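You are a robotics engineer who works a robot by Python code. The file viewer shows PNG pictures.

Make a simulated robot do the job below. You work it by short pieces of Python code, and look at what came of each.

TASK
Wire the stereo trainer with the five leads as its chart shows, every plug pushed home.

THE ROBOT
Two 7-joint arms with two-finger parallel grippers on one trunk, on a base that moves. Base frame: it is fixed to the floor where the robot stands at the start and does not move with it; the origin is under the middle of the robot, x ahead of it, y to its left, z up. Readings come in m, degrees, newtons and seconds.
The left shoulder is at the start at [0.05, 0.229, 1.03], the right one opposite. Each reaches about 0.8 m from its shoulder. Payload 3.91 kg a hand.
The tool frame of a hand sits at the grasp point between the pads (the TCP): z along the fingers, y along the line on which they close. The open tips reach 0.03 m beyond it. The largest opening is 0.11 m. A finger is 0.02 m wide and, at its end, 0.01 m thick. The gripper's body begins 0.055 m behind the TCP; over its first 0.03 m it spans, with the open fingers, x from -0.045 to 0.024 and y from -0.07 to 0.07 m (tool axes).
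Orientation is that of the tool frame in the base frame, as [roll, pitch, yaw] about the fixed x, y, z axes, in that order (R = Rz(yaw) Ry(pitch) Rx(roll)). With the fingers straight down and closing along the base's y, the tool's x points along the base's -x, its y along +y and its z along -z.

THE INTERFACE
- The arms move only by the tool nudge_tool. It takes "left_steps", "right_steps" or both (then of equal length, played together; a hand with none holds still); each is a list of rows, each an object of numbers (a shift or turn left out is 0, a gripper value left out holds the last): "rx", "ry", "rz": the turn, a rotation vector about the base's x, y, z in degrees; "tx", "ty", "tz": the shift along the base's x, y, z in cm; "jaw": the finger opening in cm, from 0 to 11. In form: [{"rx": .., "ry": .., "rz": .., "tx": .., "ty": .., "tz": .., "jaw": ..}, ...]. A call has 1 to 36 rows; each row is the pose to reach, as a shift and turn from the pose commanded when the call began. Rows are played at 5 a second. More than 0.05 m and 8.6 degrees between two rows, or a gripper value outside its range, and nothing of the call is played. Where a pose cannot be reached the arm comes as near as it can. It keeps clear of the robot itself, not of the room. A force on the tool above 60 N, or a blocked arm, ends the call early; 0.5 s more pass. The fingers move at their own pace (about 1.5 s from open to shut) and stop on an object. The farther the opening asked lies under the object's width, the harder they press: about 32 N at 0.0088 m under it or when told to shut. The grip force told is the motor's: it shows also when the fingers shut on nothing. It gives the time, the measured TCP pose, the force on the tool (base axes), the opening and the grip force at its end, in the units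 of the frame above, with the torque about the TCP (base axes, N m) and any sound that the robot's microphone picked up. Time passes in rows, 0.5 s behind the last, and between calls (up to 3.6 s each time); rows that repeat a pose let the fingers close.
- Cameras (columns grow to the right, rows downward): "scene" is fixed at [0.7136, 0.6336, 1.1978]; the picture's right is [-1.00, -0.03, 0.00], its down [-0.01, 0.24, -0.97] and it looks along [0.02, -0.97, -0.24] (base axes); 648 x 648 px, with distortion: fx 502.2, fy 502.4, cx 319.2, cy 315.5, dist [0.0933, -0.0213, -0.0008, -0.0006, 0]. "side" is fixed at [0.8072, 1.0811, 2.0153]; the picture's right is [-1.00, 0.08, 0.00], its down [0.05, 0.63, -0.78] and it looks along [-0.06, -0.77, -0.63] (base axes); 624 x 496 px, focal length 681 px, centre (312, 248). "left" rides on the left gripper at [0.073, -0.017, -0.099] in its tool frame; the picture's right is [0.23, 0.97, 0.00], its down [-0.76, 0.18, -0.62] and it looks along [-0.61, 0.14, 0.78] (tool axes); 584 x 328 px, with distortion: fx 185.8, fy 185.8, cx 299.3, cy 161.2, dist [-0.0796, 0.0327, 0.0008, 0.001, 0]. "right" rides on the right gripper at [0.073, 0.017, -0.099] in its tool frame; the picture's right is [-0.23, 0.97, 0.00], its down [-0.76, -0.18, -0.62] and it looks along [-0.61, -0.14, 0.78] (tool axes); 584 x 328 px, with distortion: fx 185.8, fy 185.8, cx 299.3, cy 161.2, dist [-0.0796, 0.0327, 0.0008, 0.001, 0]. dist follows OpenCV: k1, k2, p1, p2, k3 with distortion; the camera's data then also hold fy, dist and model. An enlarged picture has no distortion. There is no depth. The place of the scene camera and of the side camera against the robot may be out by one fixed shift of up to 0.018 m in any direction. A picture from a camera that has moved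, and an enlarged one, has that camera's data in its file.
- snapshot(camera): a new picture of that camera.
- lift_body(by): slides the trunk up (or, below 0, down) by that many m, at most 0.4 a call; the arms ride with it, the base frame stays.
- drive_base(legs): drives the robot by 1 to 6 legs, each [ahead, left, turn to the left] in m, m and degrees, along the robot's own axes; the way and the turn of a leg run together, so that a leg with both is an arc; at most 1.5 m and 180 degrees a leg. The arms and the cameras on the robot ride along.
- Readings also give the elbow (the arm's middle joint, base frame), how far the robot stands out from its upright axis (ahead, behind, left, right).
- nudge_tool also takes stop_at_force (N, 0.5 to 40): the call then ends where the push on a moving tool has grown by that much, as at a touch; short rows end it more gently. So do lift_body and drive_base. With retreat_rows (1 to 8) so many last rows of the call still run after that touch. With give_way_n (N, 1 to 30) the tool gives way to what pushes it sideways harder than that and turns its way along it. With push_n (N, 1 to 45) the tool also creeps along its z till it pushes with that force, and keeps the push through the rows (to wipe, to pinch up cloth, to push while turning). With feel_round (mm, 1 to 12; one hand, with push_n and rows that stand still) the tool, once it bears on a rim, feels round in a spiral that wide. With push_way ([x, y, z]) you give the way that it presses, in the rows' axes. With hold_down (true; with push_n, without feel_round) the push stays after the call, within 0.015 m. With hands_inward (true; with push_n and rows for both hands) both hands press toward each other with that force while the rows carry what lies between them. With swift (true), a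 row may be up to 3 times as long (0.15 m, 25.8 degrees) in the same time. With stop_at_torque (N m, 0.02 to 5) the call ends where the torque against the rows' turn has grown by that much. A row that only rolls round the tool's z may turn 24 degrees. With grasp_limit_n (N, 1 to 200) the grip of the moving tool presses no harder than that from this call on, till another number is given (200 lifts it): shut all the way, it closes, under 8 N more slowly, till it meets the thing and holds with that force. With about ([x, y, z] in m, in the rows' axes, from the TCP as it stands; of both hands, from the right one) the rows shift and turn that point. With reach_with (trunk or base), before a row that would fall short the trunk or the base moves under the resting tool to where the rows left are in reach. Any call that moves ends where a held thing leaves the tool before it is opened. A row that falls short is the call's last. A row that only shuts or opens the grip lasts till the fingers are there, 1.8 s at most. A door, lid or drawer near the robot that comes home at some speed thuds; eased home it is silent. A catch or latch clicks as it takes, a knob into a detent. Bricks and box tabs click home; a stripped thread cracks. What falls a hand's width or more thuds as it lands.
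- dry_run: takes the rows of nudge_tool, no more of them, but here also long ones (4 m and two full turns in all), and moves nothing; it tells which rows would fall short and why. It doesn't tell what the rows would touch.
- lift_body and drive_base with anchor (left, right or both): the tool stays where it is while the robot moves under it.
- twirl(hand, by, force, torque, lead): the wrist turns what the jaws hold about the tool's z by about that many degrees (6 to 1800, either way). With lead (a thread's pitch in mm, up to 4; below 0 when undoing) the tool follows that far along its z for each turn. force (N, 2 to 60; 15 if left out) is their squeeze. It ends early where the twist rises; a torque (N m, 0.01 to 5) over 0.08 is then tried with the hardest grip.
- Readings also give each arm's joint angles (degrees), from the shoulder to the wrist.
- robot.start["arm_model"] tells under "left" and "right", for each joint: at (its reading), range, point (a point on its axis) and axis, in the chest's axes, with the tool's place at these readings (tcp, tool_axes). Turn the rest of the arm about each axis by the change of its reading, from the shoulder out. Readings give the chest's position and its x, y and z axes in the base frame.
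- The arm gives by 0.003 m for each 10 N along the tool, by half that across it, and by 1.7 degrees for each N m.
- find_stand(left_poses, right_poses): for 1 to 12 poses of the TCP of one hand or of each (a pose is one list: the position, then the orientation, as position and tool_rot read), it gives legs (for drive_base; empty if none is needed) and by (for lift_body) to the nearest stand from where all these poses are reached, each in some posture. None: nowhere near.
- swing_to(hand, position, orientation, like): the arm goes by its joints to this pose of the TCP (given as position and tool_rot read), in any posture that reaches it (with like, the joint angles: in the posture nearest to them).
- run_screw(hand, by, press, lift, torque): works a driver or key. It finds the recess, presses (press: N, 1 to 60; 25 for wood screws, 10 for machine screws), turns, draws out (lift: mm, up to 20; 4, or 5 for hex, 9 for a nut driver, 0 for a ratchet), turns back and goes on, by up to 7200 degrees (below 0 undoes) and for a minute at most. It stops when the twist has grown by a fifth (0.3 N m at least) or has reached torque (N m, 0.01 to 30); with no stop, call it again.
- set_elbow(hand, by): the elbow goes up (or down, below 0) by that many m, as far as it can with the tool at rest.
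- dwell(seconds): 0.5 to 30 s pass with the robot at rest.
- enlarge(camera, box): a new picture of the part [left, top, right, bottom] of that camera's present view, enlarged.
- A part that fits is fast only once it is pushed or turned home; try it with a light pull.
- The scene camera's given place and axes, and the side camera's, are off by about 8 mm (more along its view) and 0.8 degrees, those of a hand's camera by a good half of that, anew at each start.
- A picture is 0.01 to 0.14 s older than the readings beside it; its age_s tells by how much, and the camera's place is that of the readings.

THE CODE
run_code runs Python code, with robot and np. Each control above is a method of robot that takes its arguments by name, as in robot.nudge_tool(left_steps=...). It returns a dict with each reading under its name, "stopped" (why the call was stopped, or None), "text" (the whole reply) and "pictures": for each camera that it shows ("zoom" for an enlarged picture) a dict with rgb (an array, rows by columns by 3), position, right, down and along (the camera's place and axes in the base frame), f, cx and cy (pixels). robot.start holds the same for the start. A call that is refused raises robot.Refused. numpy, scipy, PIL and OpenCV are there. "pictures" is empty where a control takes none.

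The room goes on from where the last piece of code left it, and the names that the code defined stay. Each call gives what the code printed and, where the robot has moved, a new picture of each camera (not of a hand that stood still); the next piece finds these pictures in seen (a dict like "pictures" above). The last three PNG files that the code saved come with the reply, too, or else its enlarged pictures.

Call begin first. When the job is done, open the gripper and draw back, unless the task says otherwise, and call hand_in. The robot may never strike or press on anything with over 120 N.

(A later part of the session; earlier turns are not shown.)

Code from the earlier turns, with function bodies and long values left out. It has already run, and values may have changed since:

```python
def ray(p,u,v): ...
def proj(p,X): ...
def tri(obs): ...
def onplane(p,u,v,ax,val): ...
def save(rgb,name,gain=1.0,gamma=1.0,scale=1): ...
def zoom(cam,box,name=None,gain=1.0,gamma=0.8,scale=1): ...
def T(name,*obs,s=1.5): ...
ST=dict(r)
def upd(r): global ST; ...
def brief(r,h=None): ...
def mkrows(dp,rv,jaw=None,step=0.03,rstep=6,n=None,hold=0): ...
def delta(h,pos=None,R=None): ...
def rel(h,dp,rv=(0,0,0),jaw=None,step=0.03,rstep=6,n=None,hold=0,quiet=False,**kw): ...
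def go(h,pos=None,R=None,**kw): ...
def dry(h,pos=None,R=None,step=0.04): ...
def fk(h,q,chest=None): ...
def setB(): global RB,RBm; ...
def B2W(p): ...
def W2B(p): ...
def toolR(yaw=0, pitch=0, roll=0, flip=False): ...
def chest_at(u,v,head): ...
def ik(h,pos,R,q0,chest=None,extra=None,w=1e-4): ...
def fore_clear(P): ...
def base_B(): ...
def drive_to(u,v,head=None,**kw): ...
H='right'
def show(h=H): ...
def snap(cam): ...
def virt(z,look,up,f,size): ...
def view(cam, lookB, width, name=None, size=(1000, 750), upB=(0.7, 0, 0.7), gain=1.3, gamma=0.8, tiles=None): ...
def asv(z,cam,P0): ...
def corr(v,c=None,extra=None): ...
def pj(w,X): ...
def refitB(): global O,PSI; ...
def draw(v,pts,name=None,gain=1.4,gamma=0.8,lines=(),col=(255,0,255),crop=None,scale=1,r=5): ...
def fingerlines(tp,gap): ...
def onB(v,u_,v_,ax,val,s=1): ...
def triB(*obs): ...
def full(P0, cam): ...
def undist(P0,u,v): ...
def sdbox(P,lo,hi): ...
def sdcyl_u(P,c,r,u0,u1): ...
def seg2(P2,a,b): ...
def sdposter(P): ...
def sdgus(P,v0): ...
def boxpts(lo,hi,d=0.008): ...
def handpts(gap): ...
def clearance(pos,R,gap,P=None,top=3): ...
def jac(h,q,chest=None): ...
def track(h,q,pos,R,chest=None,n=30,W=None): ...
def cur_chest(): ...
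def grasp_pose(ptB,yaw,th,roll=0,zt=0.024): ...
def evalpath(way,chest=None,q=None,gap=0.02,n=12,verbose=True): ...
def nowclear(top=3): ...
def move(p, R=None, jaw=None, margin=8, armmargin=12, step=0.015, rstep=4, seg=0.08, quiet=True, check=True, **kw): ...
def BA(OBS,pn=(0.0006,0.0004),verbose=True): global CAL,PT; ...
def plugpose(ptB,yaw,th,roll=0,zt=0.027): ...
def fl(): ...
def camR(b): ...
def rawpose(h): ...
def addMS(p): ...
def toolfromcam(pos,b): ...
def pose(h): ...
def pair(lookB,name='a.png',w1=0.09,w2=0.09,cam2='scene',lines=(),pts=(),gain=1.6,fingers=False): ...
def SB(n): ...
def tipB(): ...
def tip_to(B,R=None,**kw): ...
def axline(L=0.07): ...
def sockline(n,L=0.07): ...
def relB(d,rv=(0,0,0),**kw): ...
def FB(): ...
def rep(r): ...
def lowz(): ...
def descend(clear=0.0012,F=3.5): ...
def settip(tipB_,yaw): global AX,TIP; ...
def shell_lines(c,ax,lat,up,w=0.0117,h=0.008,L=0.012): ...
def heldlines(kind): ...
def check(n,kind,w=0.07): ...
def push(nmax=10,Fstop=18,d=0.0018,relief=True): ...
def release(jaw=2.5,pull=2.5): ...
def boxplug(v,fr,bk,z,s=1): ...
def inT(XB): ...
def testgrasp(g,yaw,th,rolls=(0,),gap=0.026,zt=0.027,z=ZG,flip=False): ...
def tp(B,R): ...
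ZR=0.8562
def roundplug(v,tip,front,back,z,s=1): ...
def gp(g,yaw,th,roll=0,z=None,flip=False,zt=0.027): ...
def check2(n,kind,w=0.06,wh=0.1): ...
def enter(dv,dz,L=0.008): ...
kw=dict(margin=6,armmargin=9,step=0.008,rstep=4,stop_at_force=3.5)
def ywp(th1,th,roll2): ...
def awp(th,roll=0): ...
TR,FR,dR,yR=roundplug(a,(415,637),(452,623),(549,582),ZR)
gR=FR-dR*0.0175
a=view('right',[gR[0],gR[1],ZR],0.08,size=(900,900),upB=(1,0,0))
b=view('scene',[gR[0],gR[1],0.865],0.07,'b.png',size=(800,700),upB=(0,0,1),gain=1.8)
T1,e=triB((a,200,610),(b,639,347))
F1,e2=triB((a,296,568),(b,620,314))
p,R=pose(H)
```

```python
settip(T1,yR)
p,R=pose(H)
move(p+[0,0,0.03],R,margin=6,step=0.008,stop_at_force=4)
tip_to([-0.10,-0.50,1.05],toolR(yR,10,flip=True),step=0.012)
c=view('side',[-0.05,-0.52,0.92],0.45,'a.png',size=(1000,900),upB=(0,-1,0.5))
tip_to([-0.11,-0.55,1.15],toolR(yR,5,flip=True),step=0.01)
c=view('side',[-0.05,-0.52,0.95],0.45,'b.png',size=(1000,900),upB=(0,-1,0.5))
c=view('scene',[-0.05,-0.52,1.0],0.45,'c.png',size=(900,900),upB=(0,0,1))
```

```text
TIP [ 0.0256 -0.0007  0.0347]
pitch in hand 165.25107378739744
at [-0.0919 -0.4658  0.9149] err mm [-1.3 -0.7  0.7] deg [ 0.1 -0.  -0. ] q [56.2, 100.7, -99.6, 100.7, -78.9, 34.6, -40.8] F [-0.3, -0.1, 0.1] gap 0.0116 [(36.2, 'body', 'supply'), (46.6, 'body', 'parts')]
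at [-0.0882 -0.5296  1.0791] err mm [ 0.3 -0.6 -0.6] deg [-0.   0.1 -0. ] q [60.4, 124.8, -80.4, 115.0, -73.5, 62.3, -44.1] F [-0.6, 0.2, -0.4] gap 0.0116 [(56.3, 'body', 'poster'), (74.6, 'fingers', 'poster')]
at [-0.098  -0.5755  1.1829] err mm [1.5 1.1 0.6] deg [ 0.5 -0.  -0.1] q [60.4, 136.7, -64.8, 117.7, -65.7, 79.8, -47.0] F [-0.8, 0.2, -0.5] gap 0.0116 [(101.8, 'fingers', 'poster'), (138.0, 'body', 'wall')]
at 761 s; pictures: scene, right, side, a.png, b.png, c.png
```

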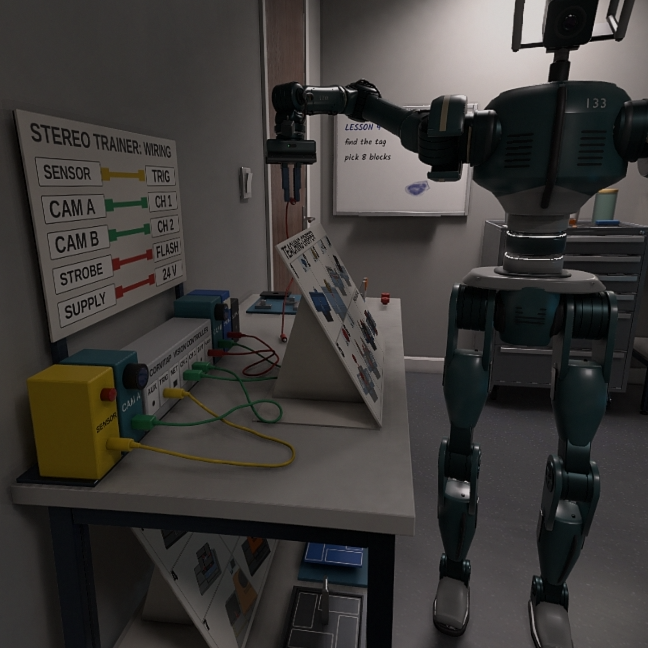

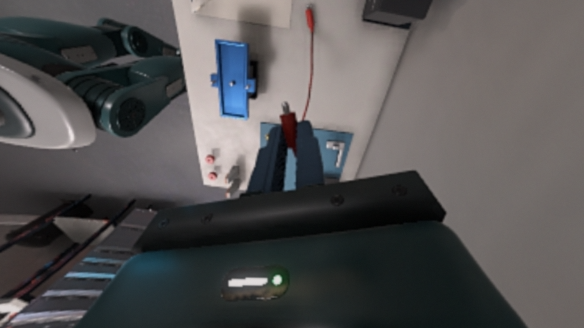

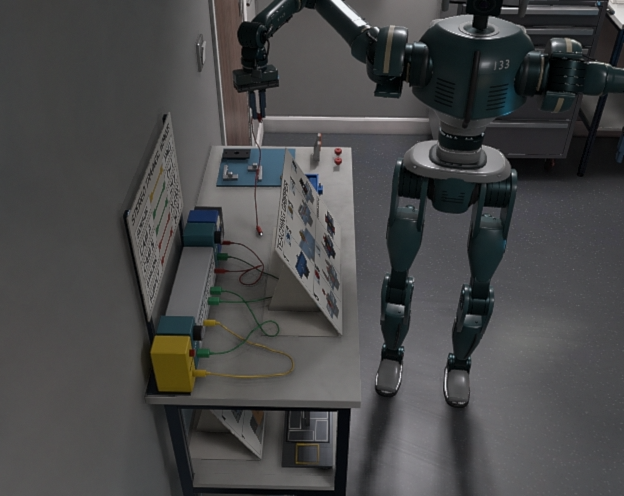

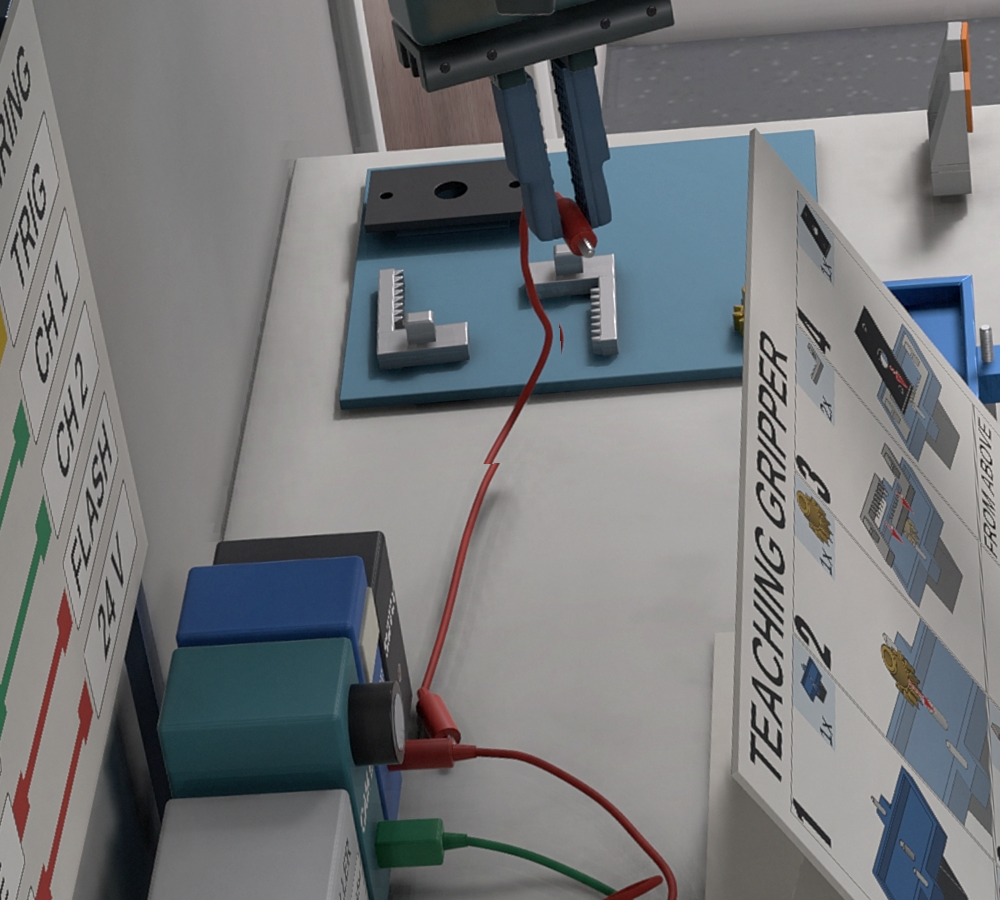

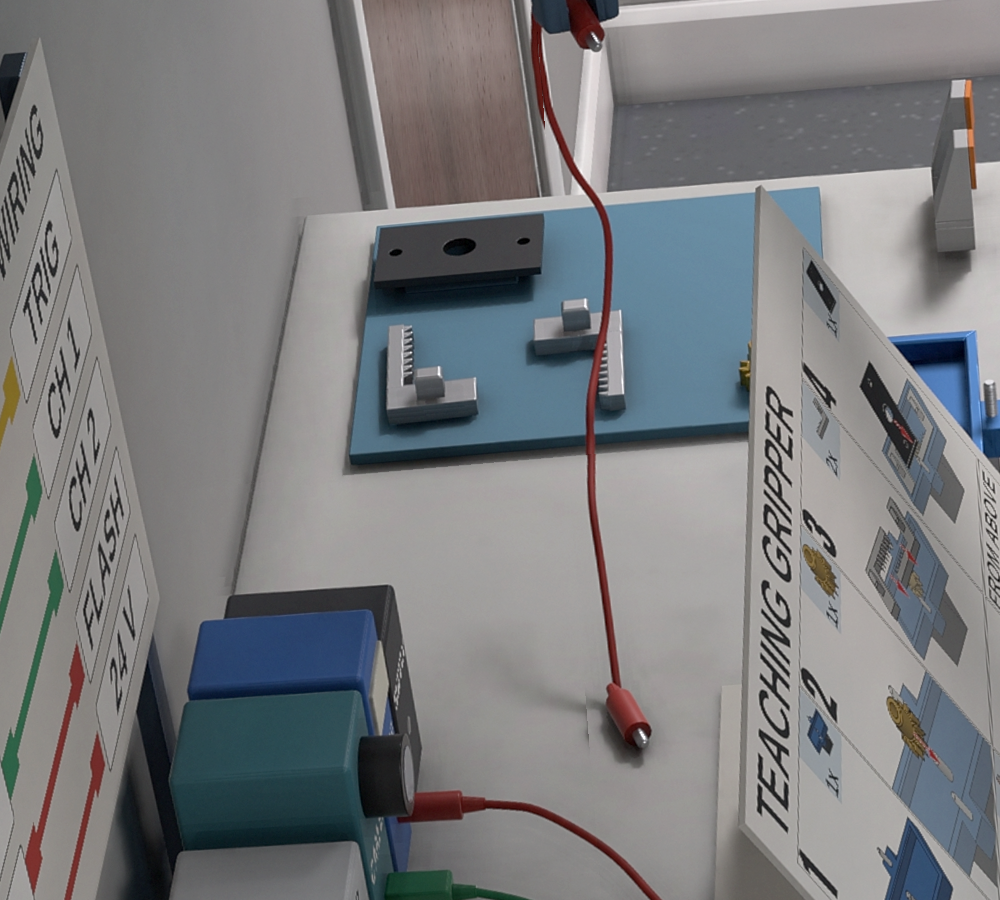

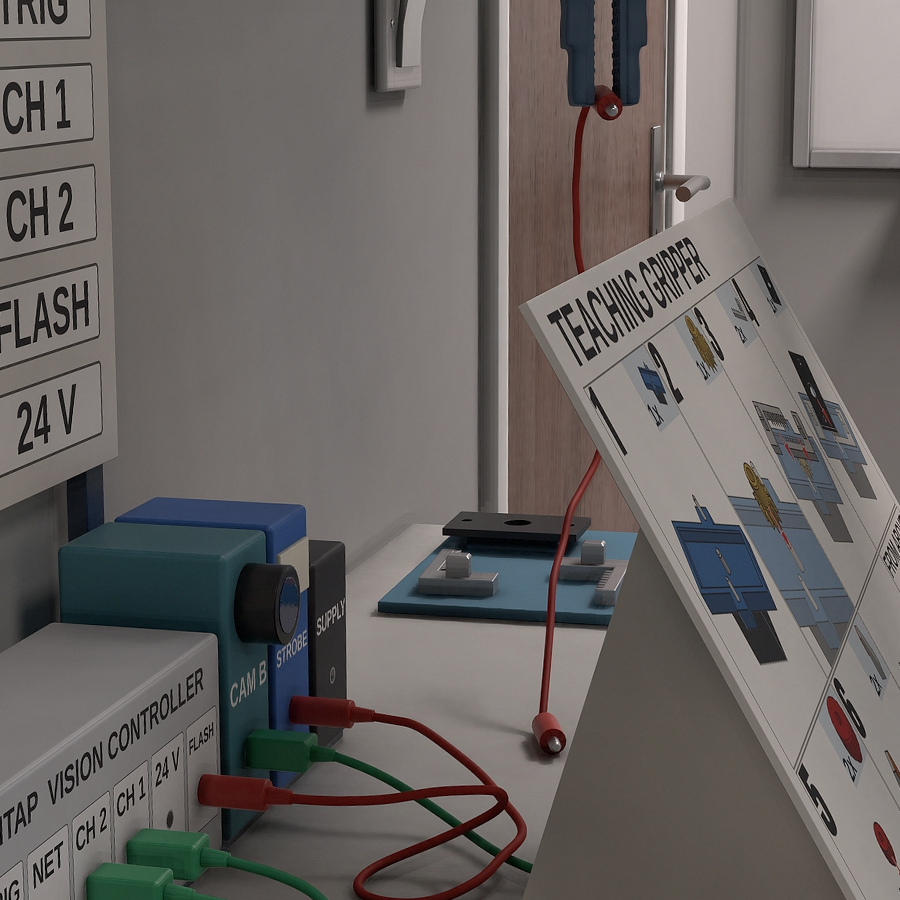

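```python
tip_to([-0.085,-0.555,1.24],toolR(yR,5,flip=True),step=0.008)
robot.dwell(seconds=1.0)
c=view('side',[-0.05,-0.52,1.0],0.55,'a.png',size=(1000,900),upB=(0,-1,0.5))
tip_to([-0.05,-0.565,1.25],toolR(45,5,flip=True),step=0.008,rstep=3)
upd(robot.dwell(seconds=1.0))
c=view('side',[-0.05,-0.52,1.0],0.55,'b.png',size=(1000,900),upB=(0,-1,0.5))
d=view('right',[-0.08,-0.55,0.88],0.4,'c.png',size=(900,900),upB=(1,0,0))
```

```text
at [-0.0742 -0.5779  1.2695] err mm [ 0.3  3.7 -2.8] deg [ 0.1  0.  -0.1] q [55.5, 136.1, -50.0, 105.3, -58.9, 93.3, -51.3] F [0.0, 0.5, -0.3] gap 0.0116 [(114.1, 'body', 'wall'), (123.1, 'wrist', 'wall')]
at [-0.0695 -0.5861  1.2809] err mm [ 0.7 -0.9 -1.4] deg [-0.  -0.  -0.1] q [56.5, 137.5, -48.2, 107.2, -63.0, 93.5, 16.1] F [0.6, 0.6, -0.8] gap 0.0116 [(88.0, 'camera', 'wall'), (120.7, 'body', 'wall')]
at 776 s; pictures: scene, right, side, a.png, b.png, c.png
```

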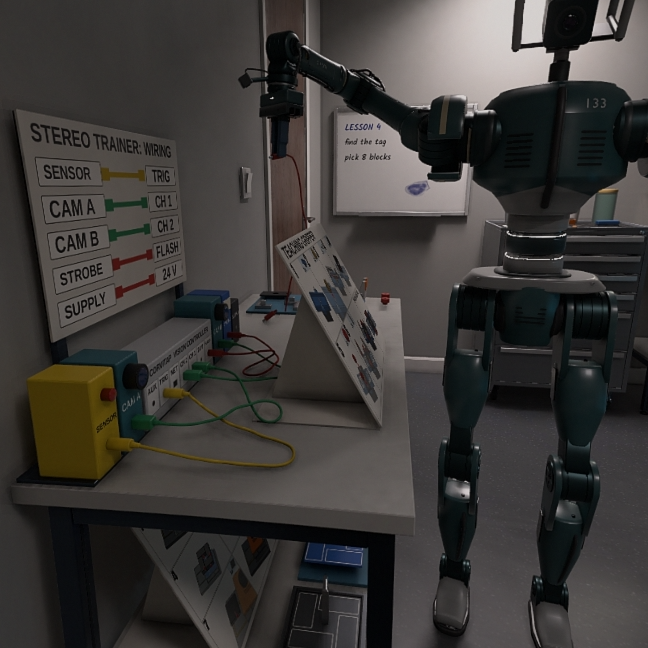

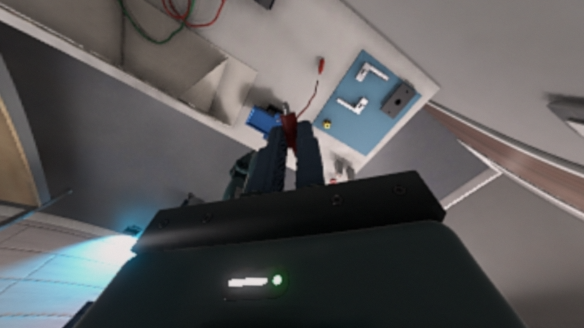

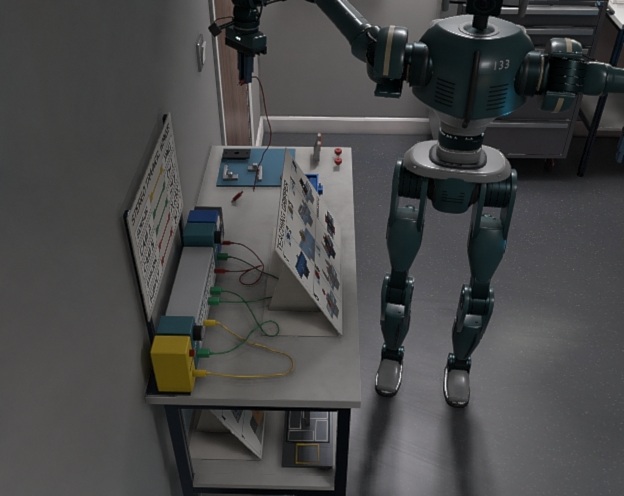

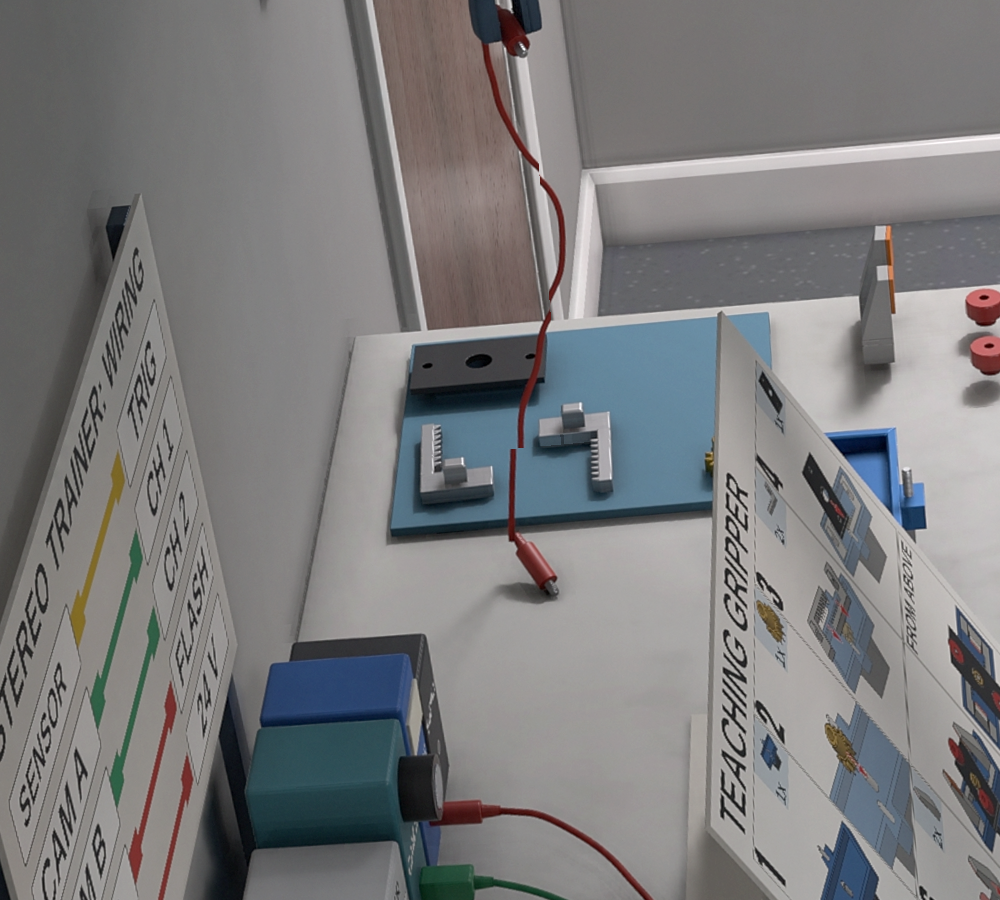

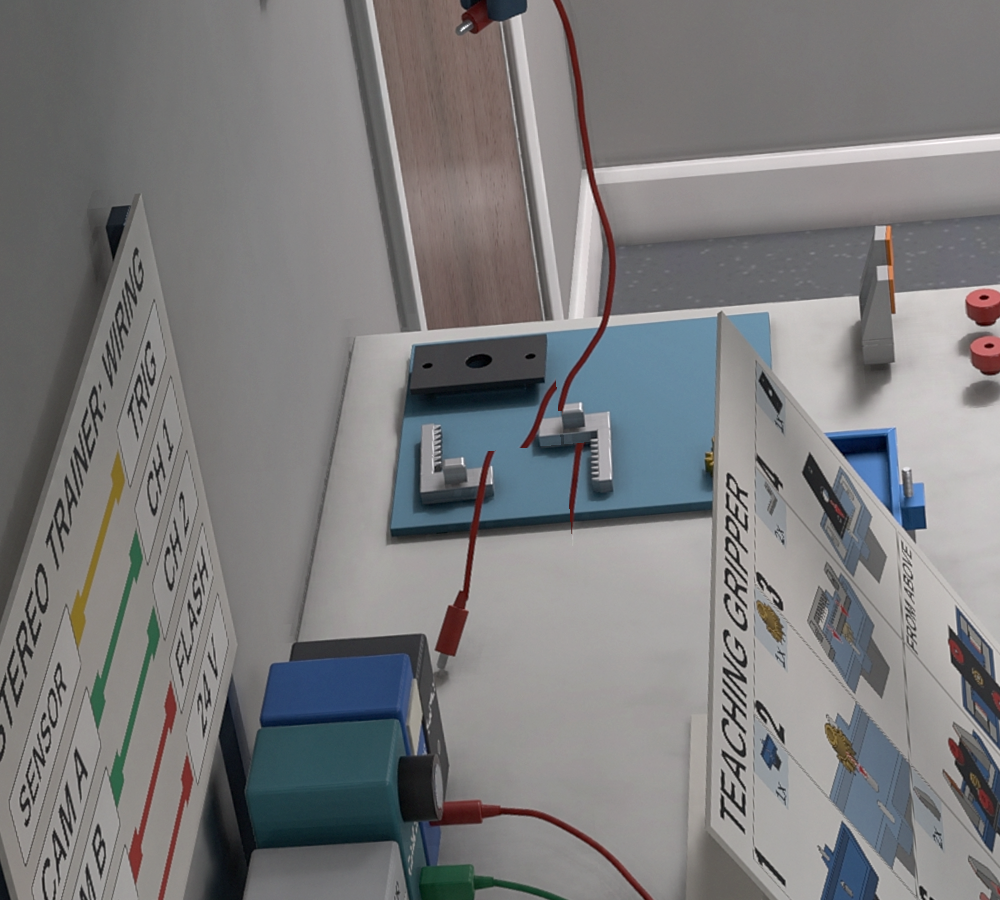

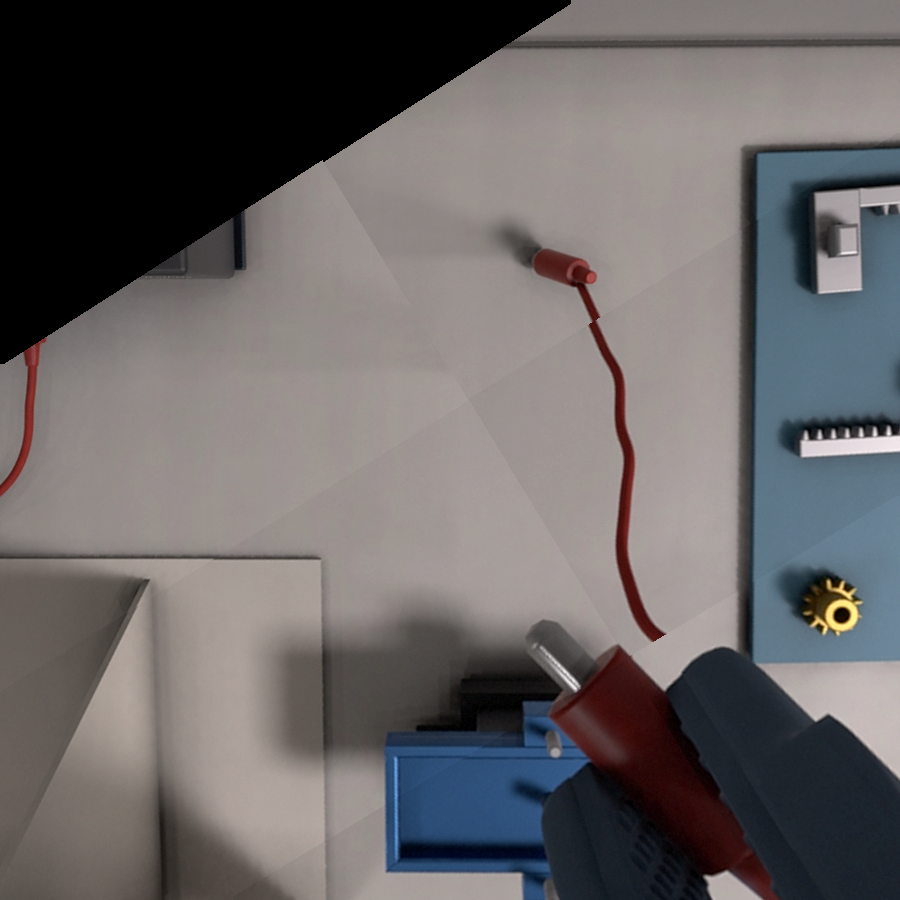

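```python
tip_to([-0.055,-0.555,1.22],toolR(45,5,flip=True),step=0.004)
upd(robot.dwell(seconds=3.0))
c=view('side',[-0.05,-0.55,0.95],0.45,'b.png',size=(1000,900),upB=(0,-1,0.5))
d=view('right',[-0.08,-0.55,0.88],0.4,'a.png',size=(900,900),upB=(1,0,0))
```

```text
at [-0.0759 -0.5757  1.2528] err mm [-0.7 -0.5  0.4] deg [-0. -0.  0.] q [57.2, 136.7, -51.8, 111.3, -64.8, 89.3, 18.8] F [-1.0, 0.5, 0.0] gap 0.0116 [(94.6, 'camera', 'wall'), (127.1, 'body', 'wall')]
at 787 s; pictures: scene, right, side, b.png, a.png
```

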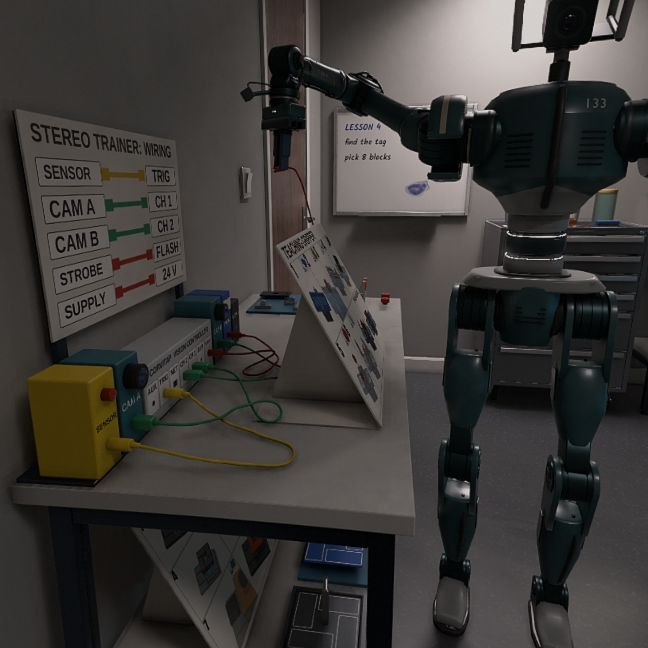

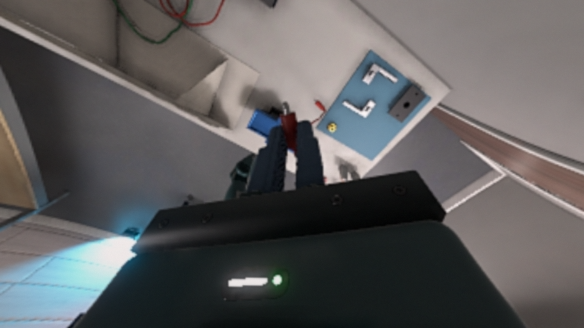

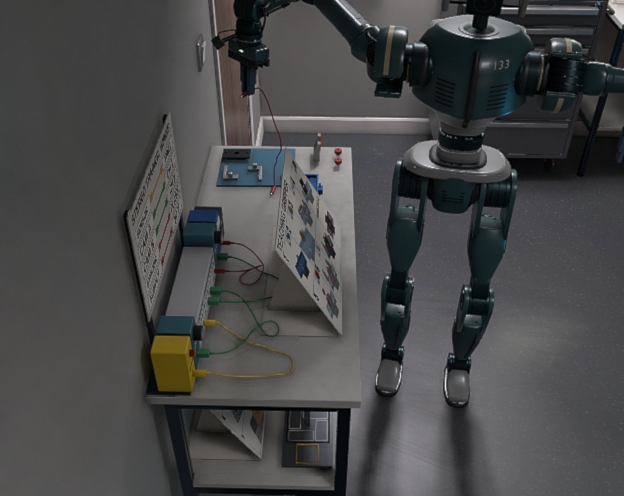

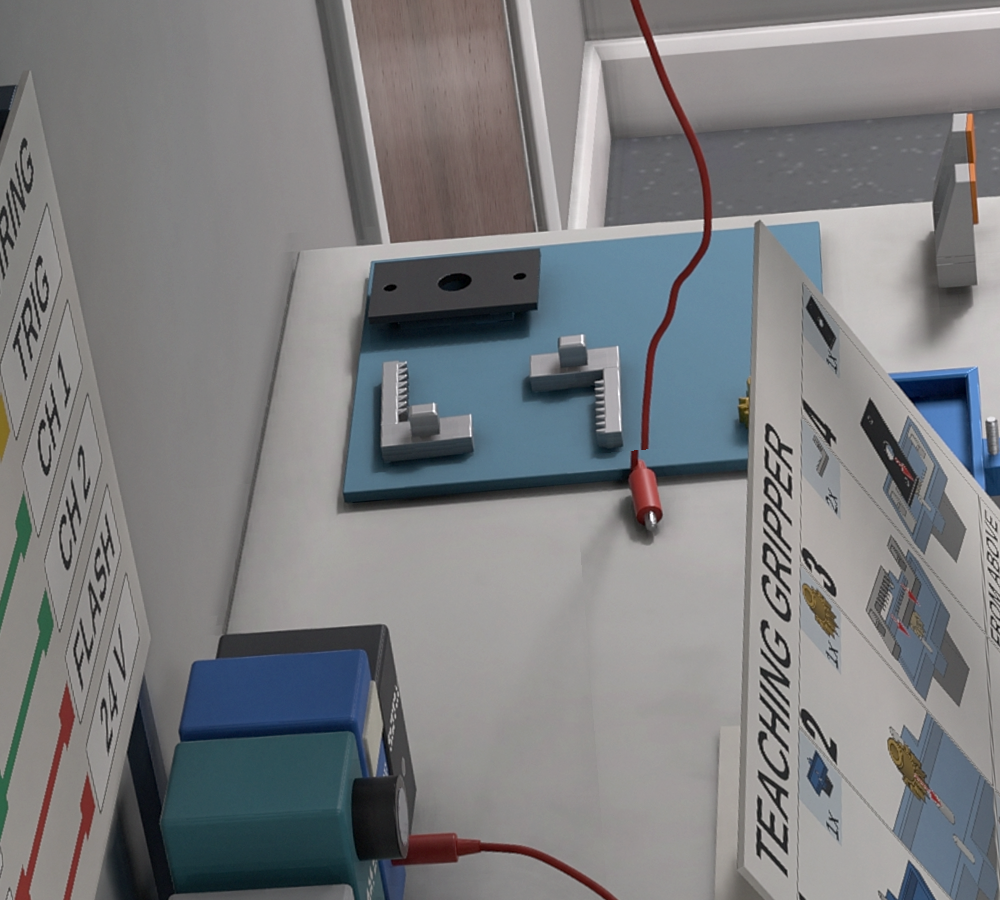

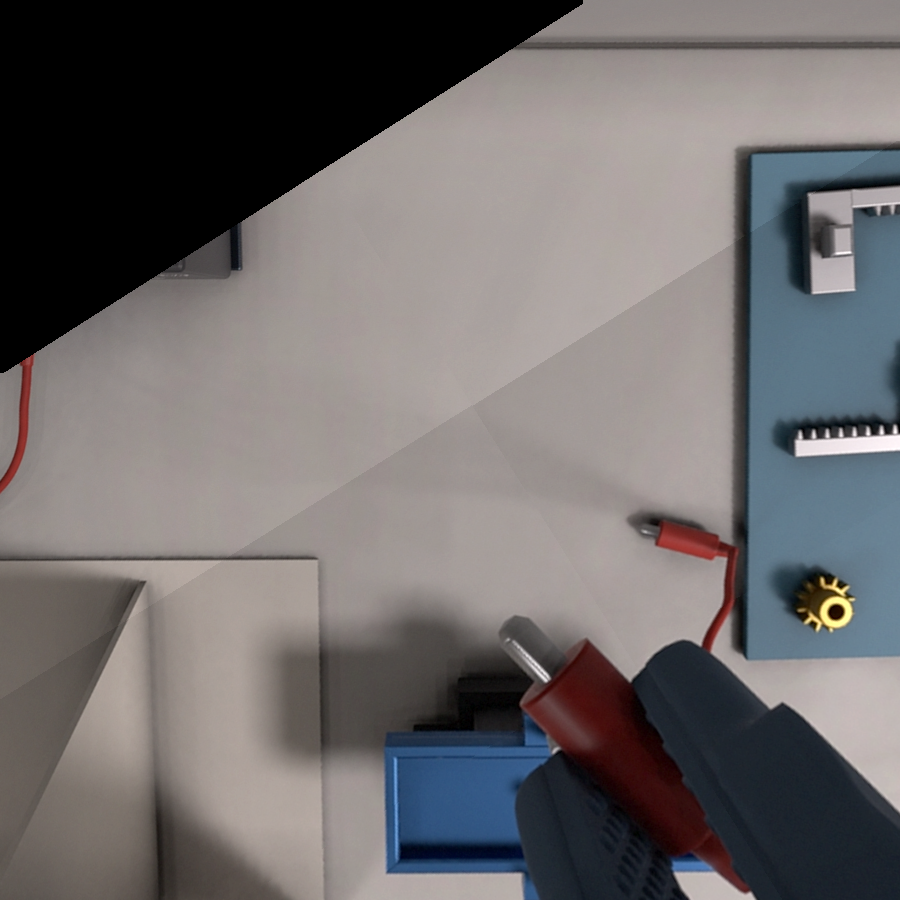

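```python
tip_to([-0.03,-0.47,1.195],toolR(45,5,flip=True),step=0.004)
upd(robot.dwell(seconds=1.0))
c=view('side',[-0.05,-0.55,0.95],0.45,'a.png',size=(1000,900),upB=(0,-1,0.5))
tip_to([-0.02,-0.40,1.14],toolR(40,8,flip=True),step=0.004)
upd(robot.dwell(seconds=1.0))
c=view('side',[-0.05,-0.5,0.95],0.45,'b.png',size=(1000,900),upB=(0,-1,0.5))
```

```text
at [-0.0504 -0.4903  1.226 ] err mm [-0.2 -0.1 -1.3] deg [-0.  -0.1  0.1] q [45.2, 121.7, -43.4, 103.1, -69.6, 86.5, 26.2] F [0.7, -1.1, -0.4] gap 0.0116 [(69.2, 'camera', 'wall'), (96.4, 'camera', 'chart')]
at [-0.0427 -0.4192  1.1704] err mm [ 0.4  0.2 -0.4] deg [-0.3 -0.   0. ] q [36.6, 108.1, -37.3, 99.7, -80.8, 82.2, 39.3] F [0.2, -0.2, -0.2] gap 0.0116 [(42.9, 'camera', 'chart'), (63.0, 'camera', 'wall')]
at 801 s; pictures: scene, right, side, a.png, b.png
```

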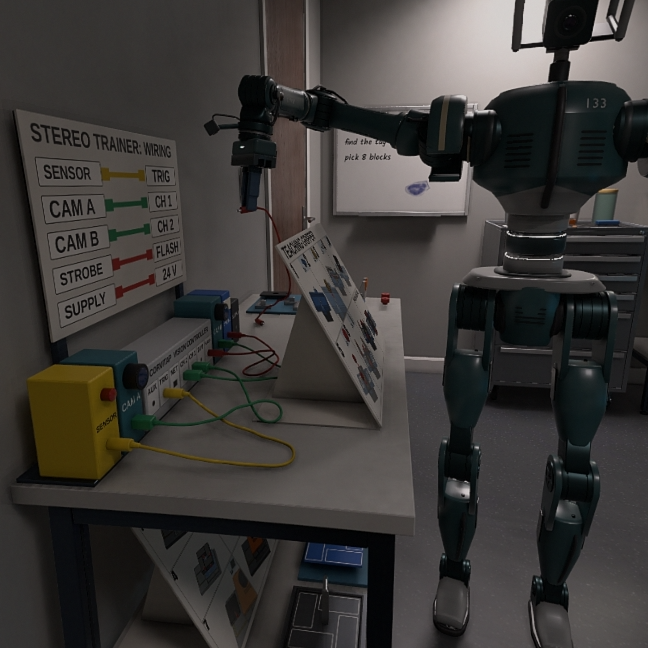

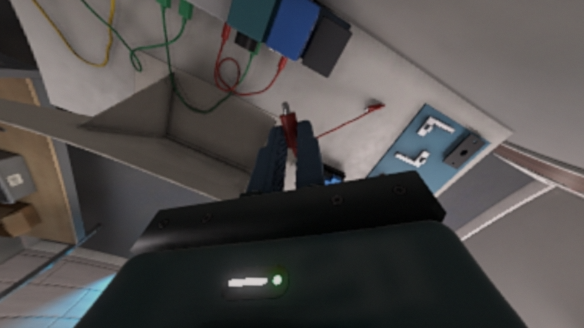

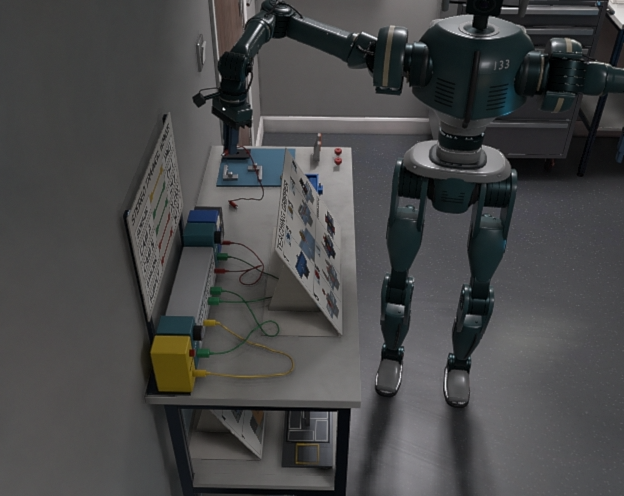

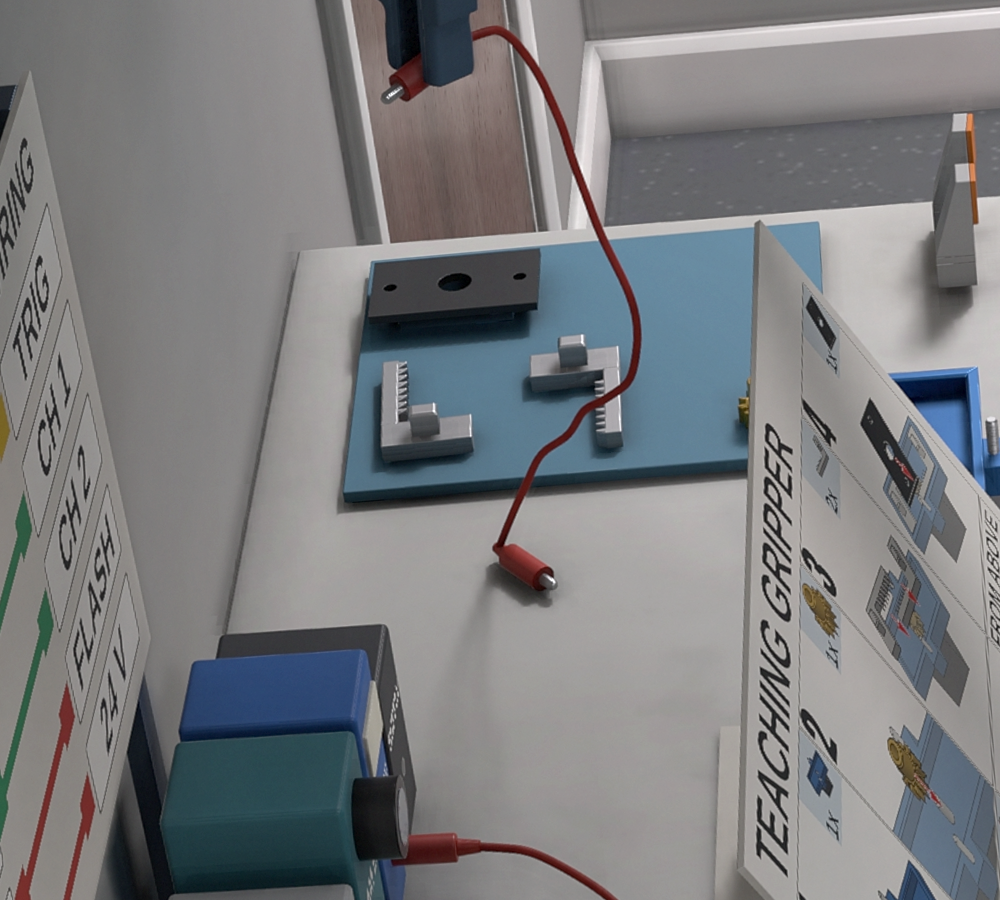

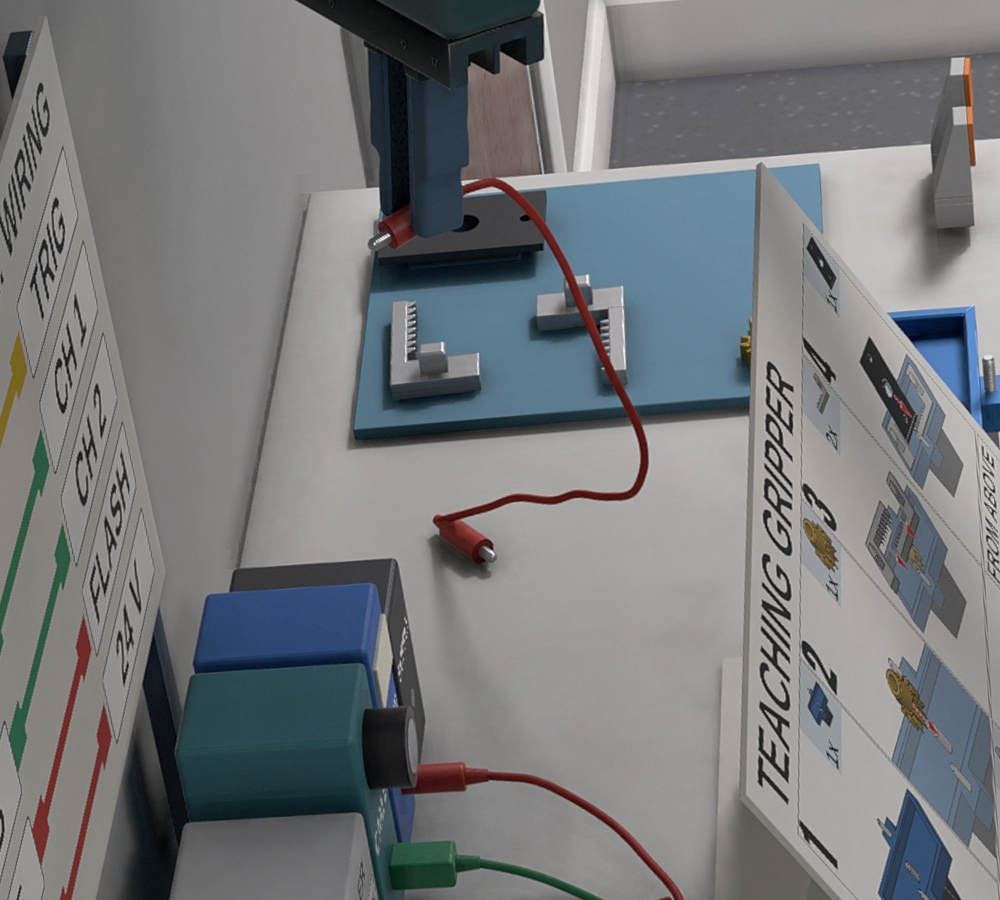

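```python
tip_to([-0.035,-0.40,1.07],toolR(25,12,flip=True),step=0.005)
drive_to(-0.664,-0.505,stop_at_force=6)
show(); print(nowclear(3),tipB())
upd(robot.dwell(seconds=1.0))
c=view('side',[-0.05,-0.45,0.92],0.45,'b.png',size=(1000,900),upB=(0,-1,0.5))
s=SB('V24')
evalpath([('over',gp([-0.04,s[1],0],0,15,z=1.0,flip=True)),('pre',gp(s+[-0.034,0,0],0,15,flip=True)),('in',gp(s+[-0.018,0,0],0,15,flip=True))])
```

```text
at [-0.0635 -0.414   1.1002] err mm [ 0.8 -0.3  1.6] deg [ 0.2  0.1 -0.3] q [32.7, 107.7, -45.4, 108.7, -90.4, 69.1, 65.2] F [0.7, -0.2, -0.4] gap 0.0116 [(48.0, 'body', 'poster'), (68.5, 'camera', 'chart')]
base [-0.663 -0.506 80.437] stopped None
tcpB [-0.0644 -0.2718  1.1   ] elbB [-0.139 -0.576  1.361] wristB [-0.101 -0.287  1.286] poster clear 0.168 chestB [-0.663 -0.505  1.286]
[(47.1, 'body', 'poster'), (65.1, 'camera', 'chart'), (82.2, 'fingers', 'poster')] [-0.0351 -0.2583  1.0714]
   over     err 0.000 [  30.   84.  -39.   95. -111.   82.   91.] elb [-0.12 -0.51  1.25] [(44.1, 'body', 'poster')] [(74.2, 'elbow', 'poster')]
   pre      err 0.000 [  25.   75.  -44.   85. -119.   70.   91.] elb [-0.13 -0.49  1.21] [(23.6, 'forearm', 'poster')] [(23.6, 'forearm', 'poster')]
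   in       err 0.000 [  25.   74.  -44.   81. -118.   69.   88.] elb [-0.13 -0.49  1.2 ] [(18.4, 'body', 'camB')] [(22.8, 'elbow', 'poster')]
at 809 s; pictures: scene, right, left, side, b.png
```

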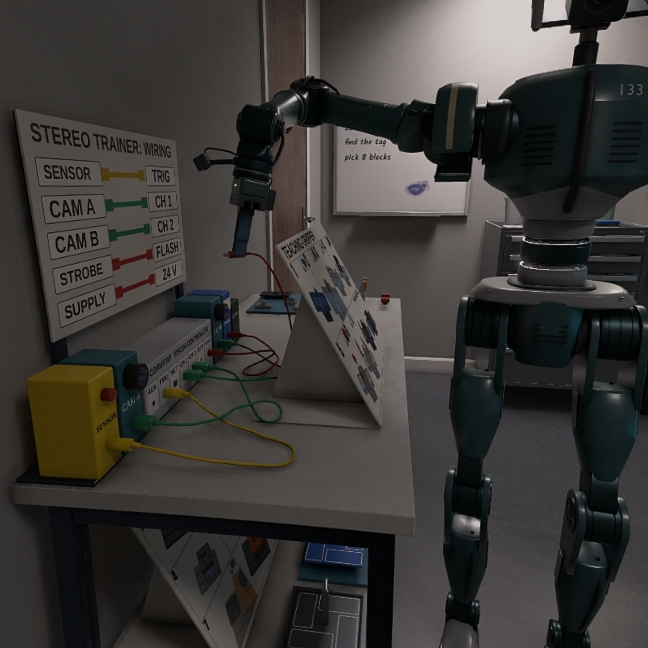

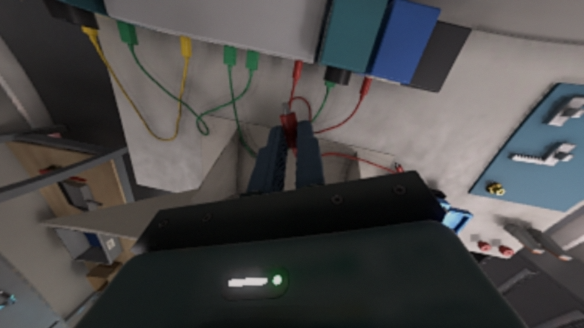

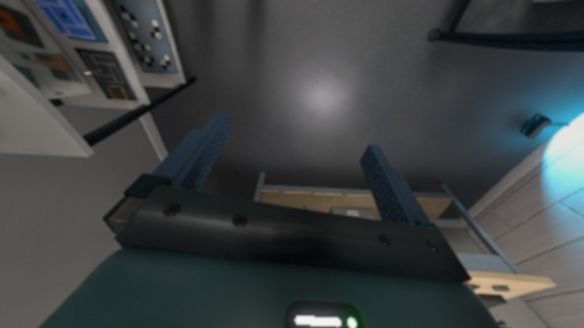

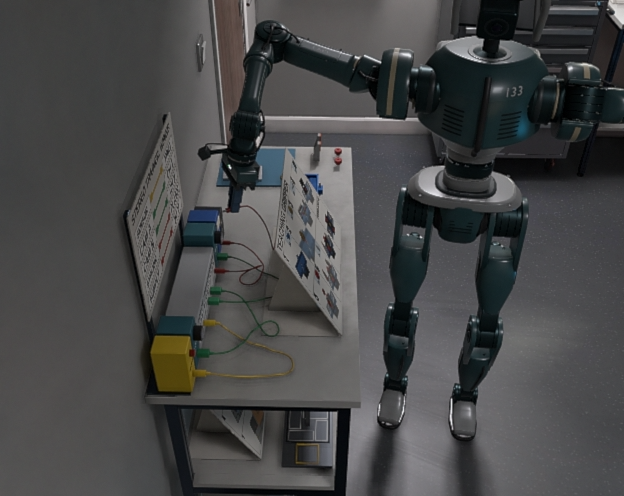

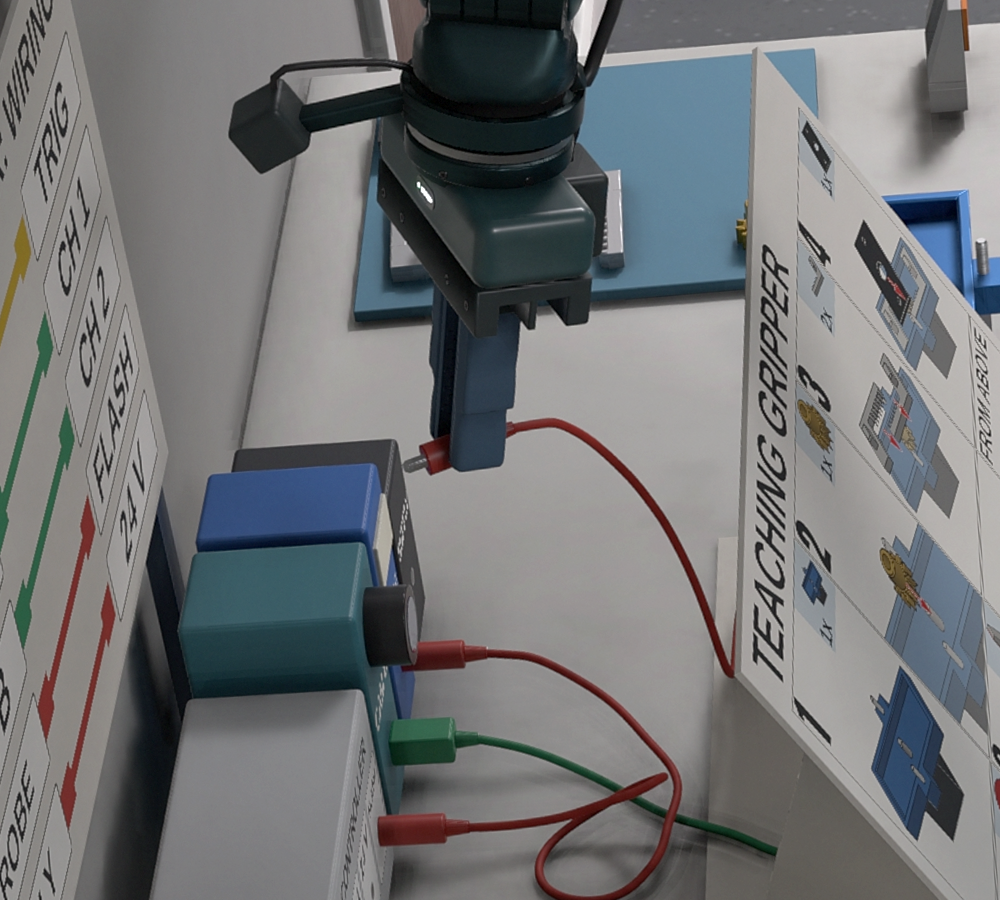

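```python
d=view('right',[-0.15,-0.47,0.856],0.3,'a.png',size=(1000,900),upB=(1,0,0))
```

```text
at 809 s; pictures: a.png
```

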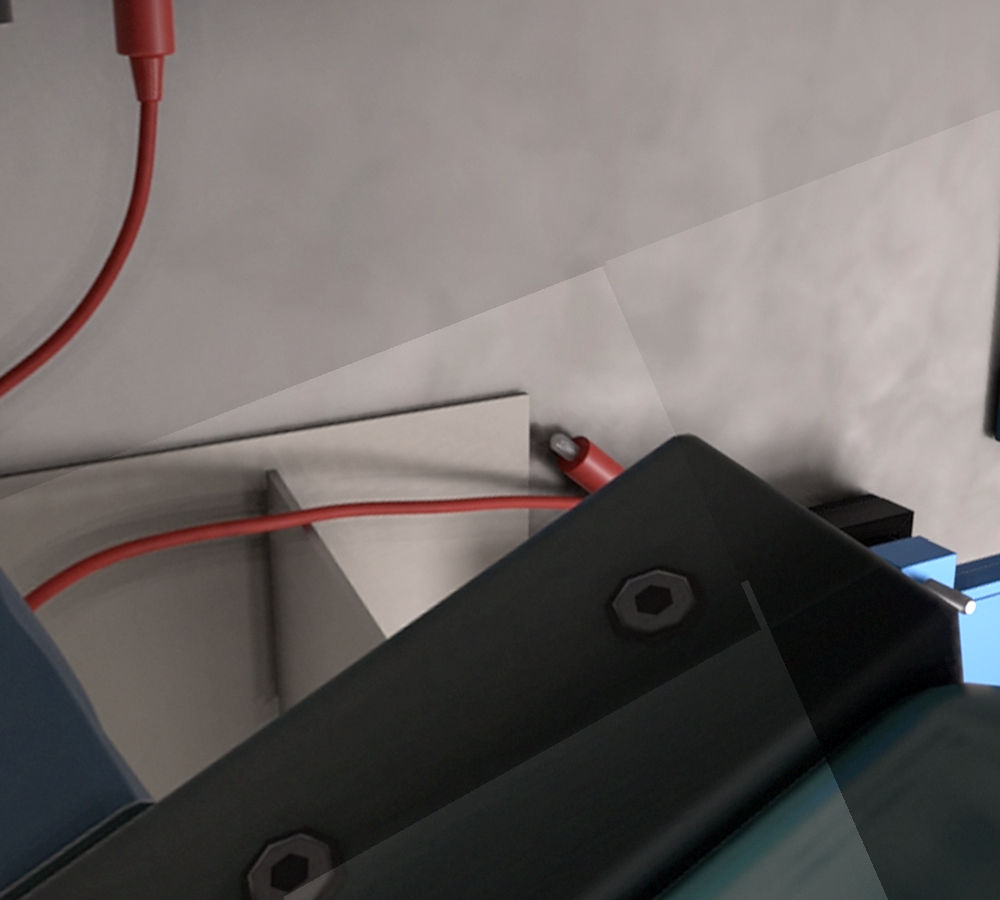

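```python
s=SB('V24'); TH=15; Rin=toolR(0,15,flip=True)
tip_to([-0.012,s[1]-0.01,1.0],Rin,step=0.006,stop_at_force=4)
tip_to([-0.009,s[1],0.92],Rin,**kw)
tip_to(s+[-0.006,0,0],Rin,**kw)
print(nowclear(4))
a,b,c=check2('V24','r')
d=view('side',[-0.08,-0.42,0.88],0.45,'c.png',size=(1000,900),upB=(0,-1,0.5))
```

```text
at [-0.0457 -0.225   1.0267] err mm [ 0.  -1.1 -0.2] deg [-0.1 -0.  -0. ] q [29.1, 86.3, -39.8, 96.3, -109.7, 80.0, 91.8] F [0.0, 0.1, 0.2] gap 0.0116 [(50.8, 'fingers', 'camB'), (56.0, 'fingers', 'ctrl')]
at [-0.0436 -0.2133  0.9478] err mm [-0.8  0.6  0.9] deg [-0.  0. -0.] q [26.1, 77.6, -43.1, 88.6, -116.8, 73.6, 92.1] F [-0.4, -1.1, -0.8] gap 0.0116 [(26.1, 'fingers', 'ctrl'), (29.4, 'wrist', 'poster')]
at [-0.041  -0.2146  0.9139] err mm [-1.4 -0.7 -2.7] deg [ 0.2 -0.   0.1] q [24.3, 74.6, -44.4, 84.9, -119.1, 69.6, 92.0] F [0.5, -0.8, 0.4] gap 0.0116 [(21.9, 'forearm', 'poster'), (23.5, 'fingers', 'ctrl')]
[(21.9, 'forearm', 'poster'), (23.5, 'fingers', 'ctrl'), (23.7, 'elbow', 'poster'), (28.1, 'body', 'camB')]
tip-socket mm [-7.3 -0.6 -2.6]
at 819 s; pictures: scene, right, side, a.png, b.png, c.png
```

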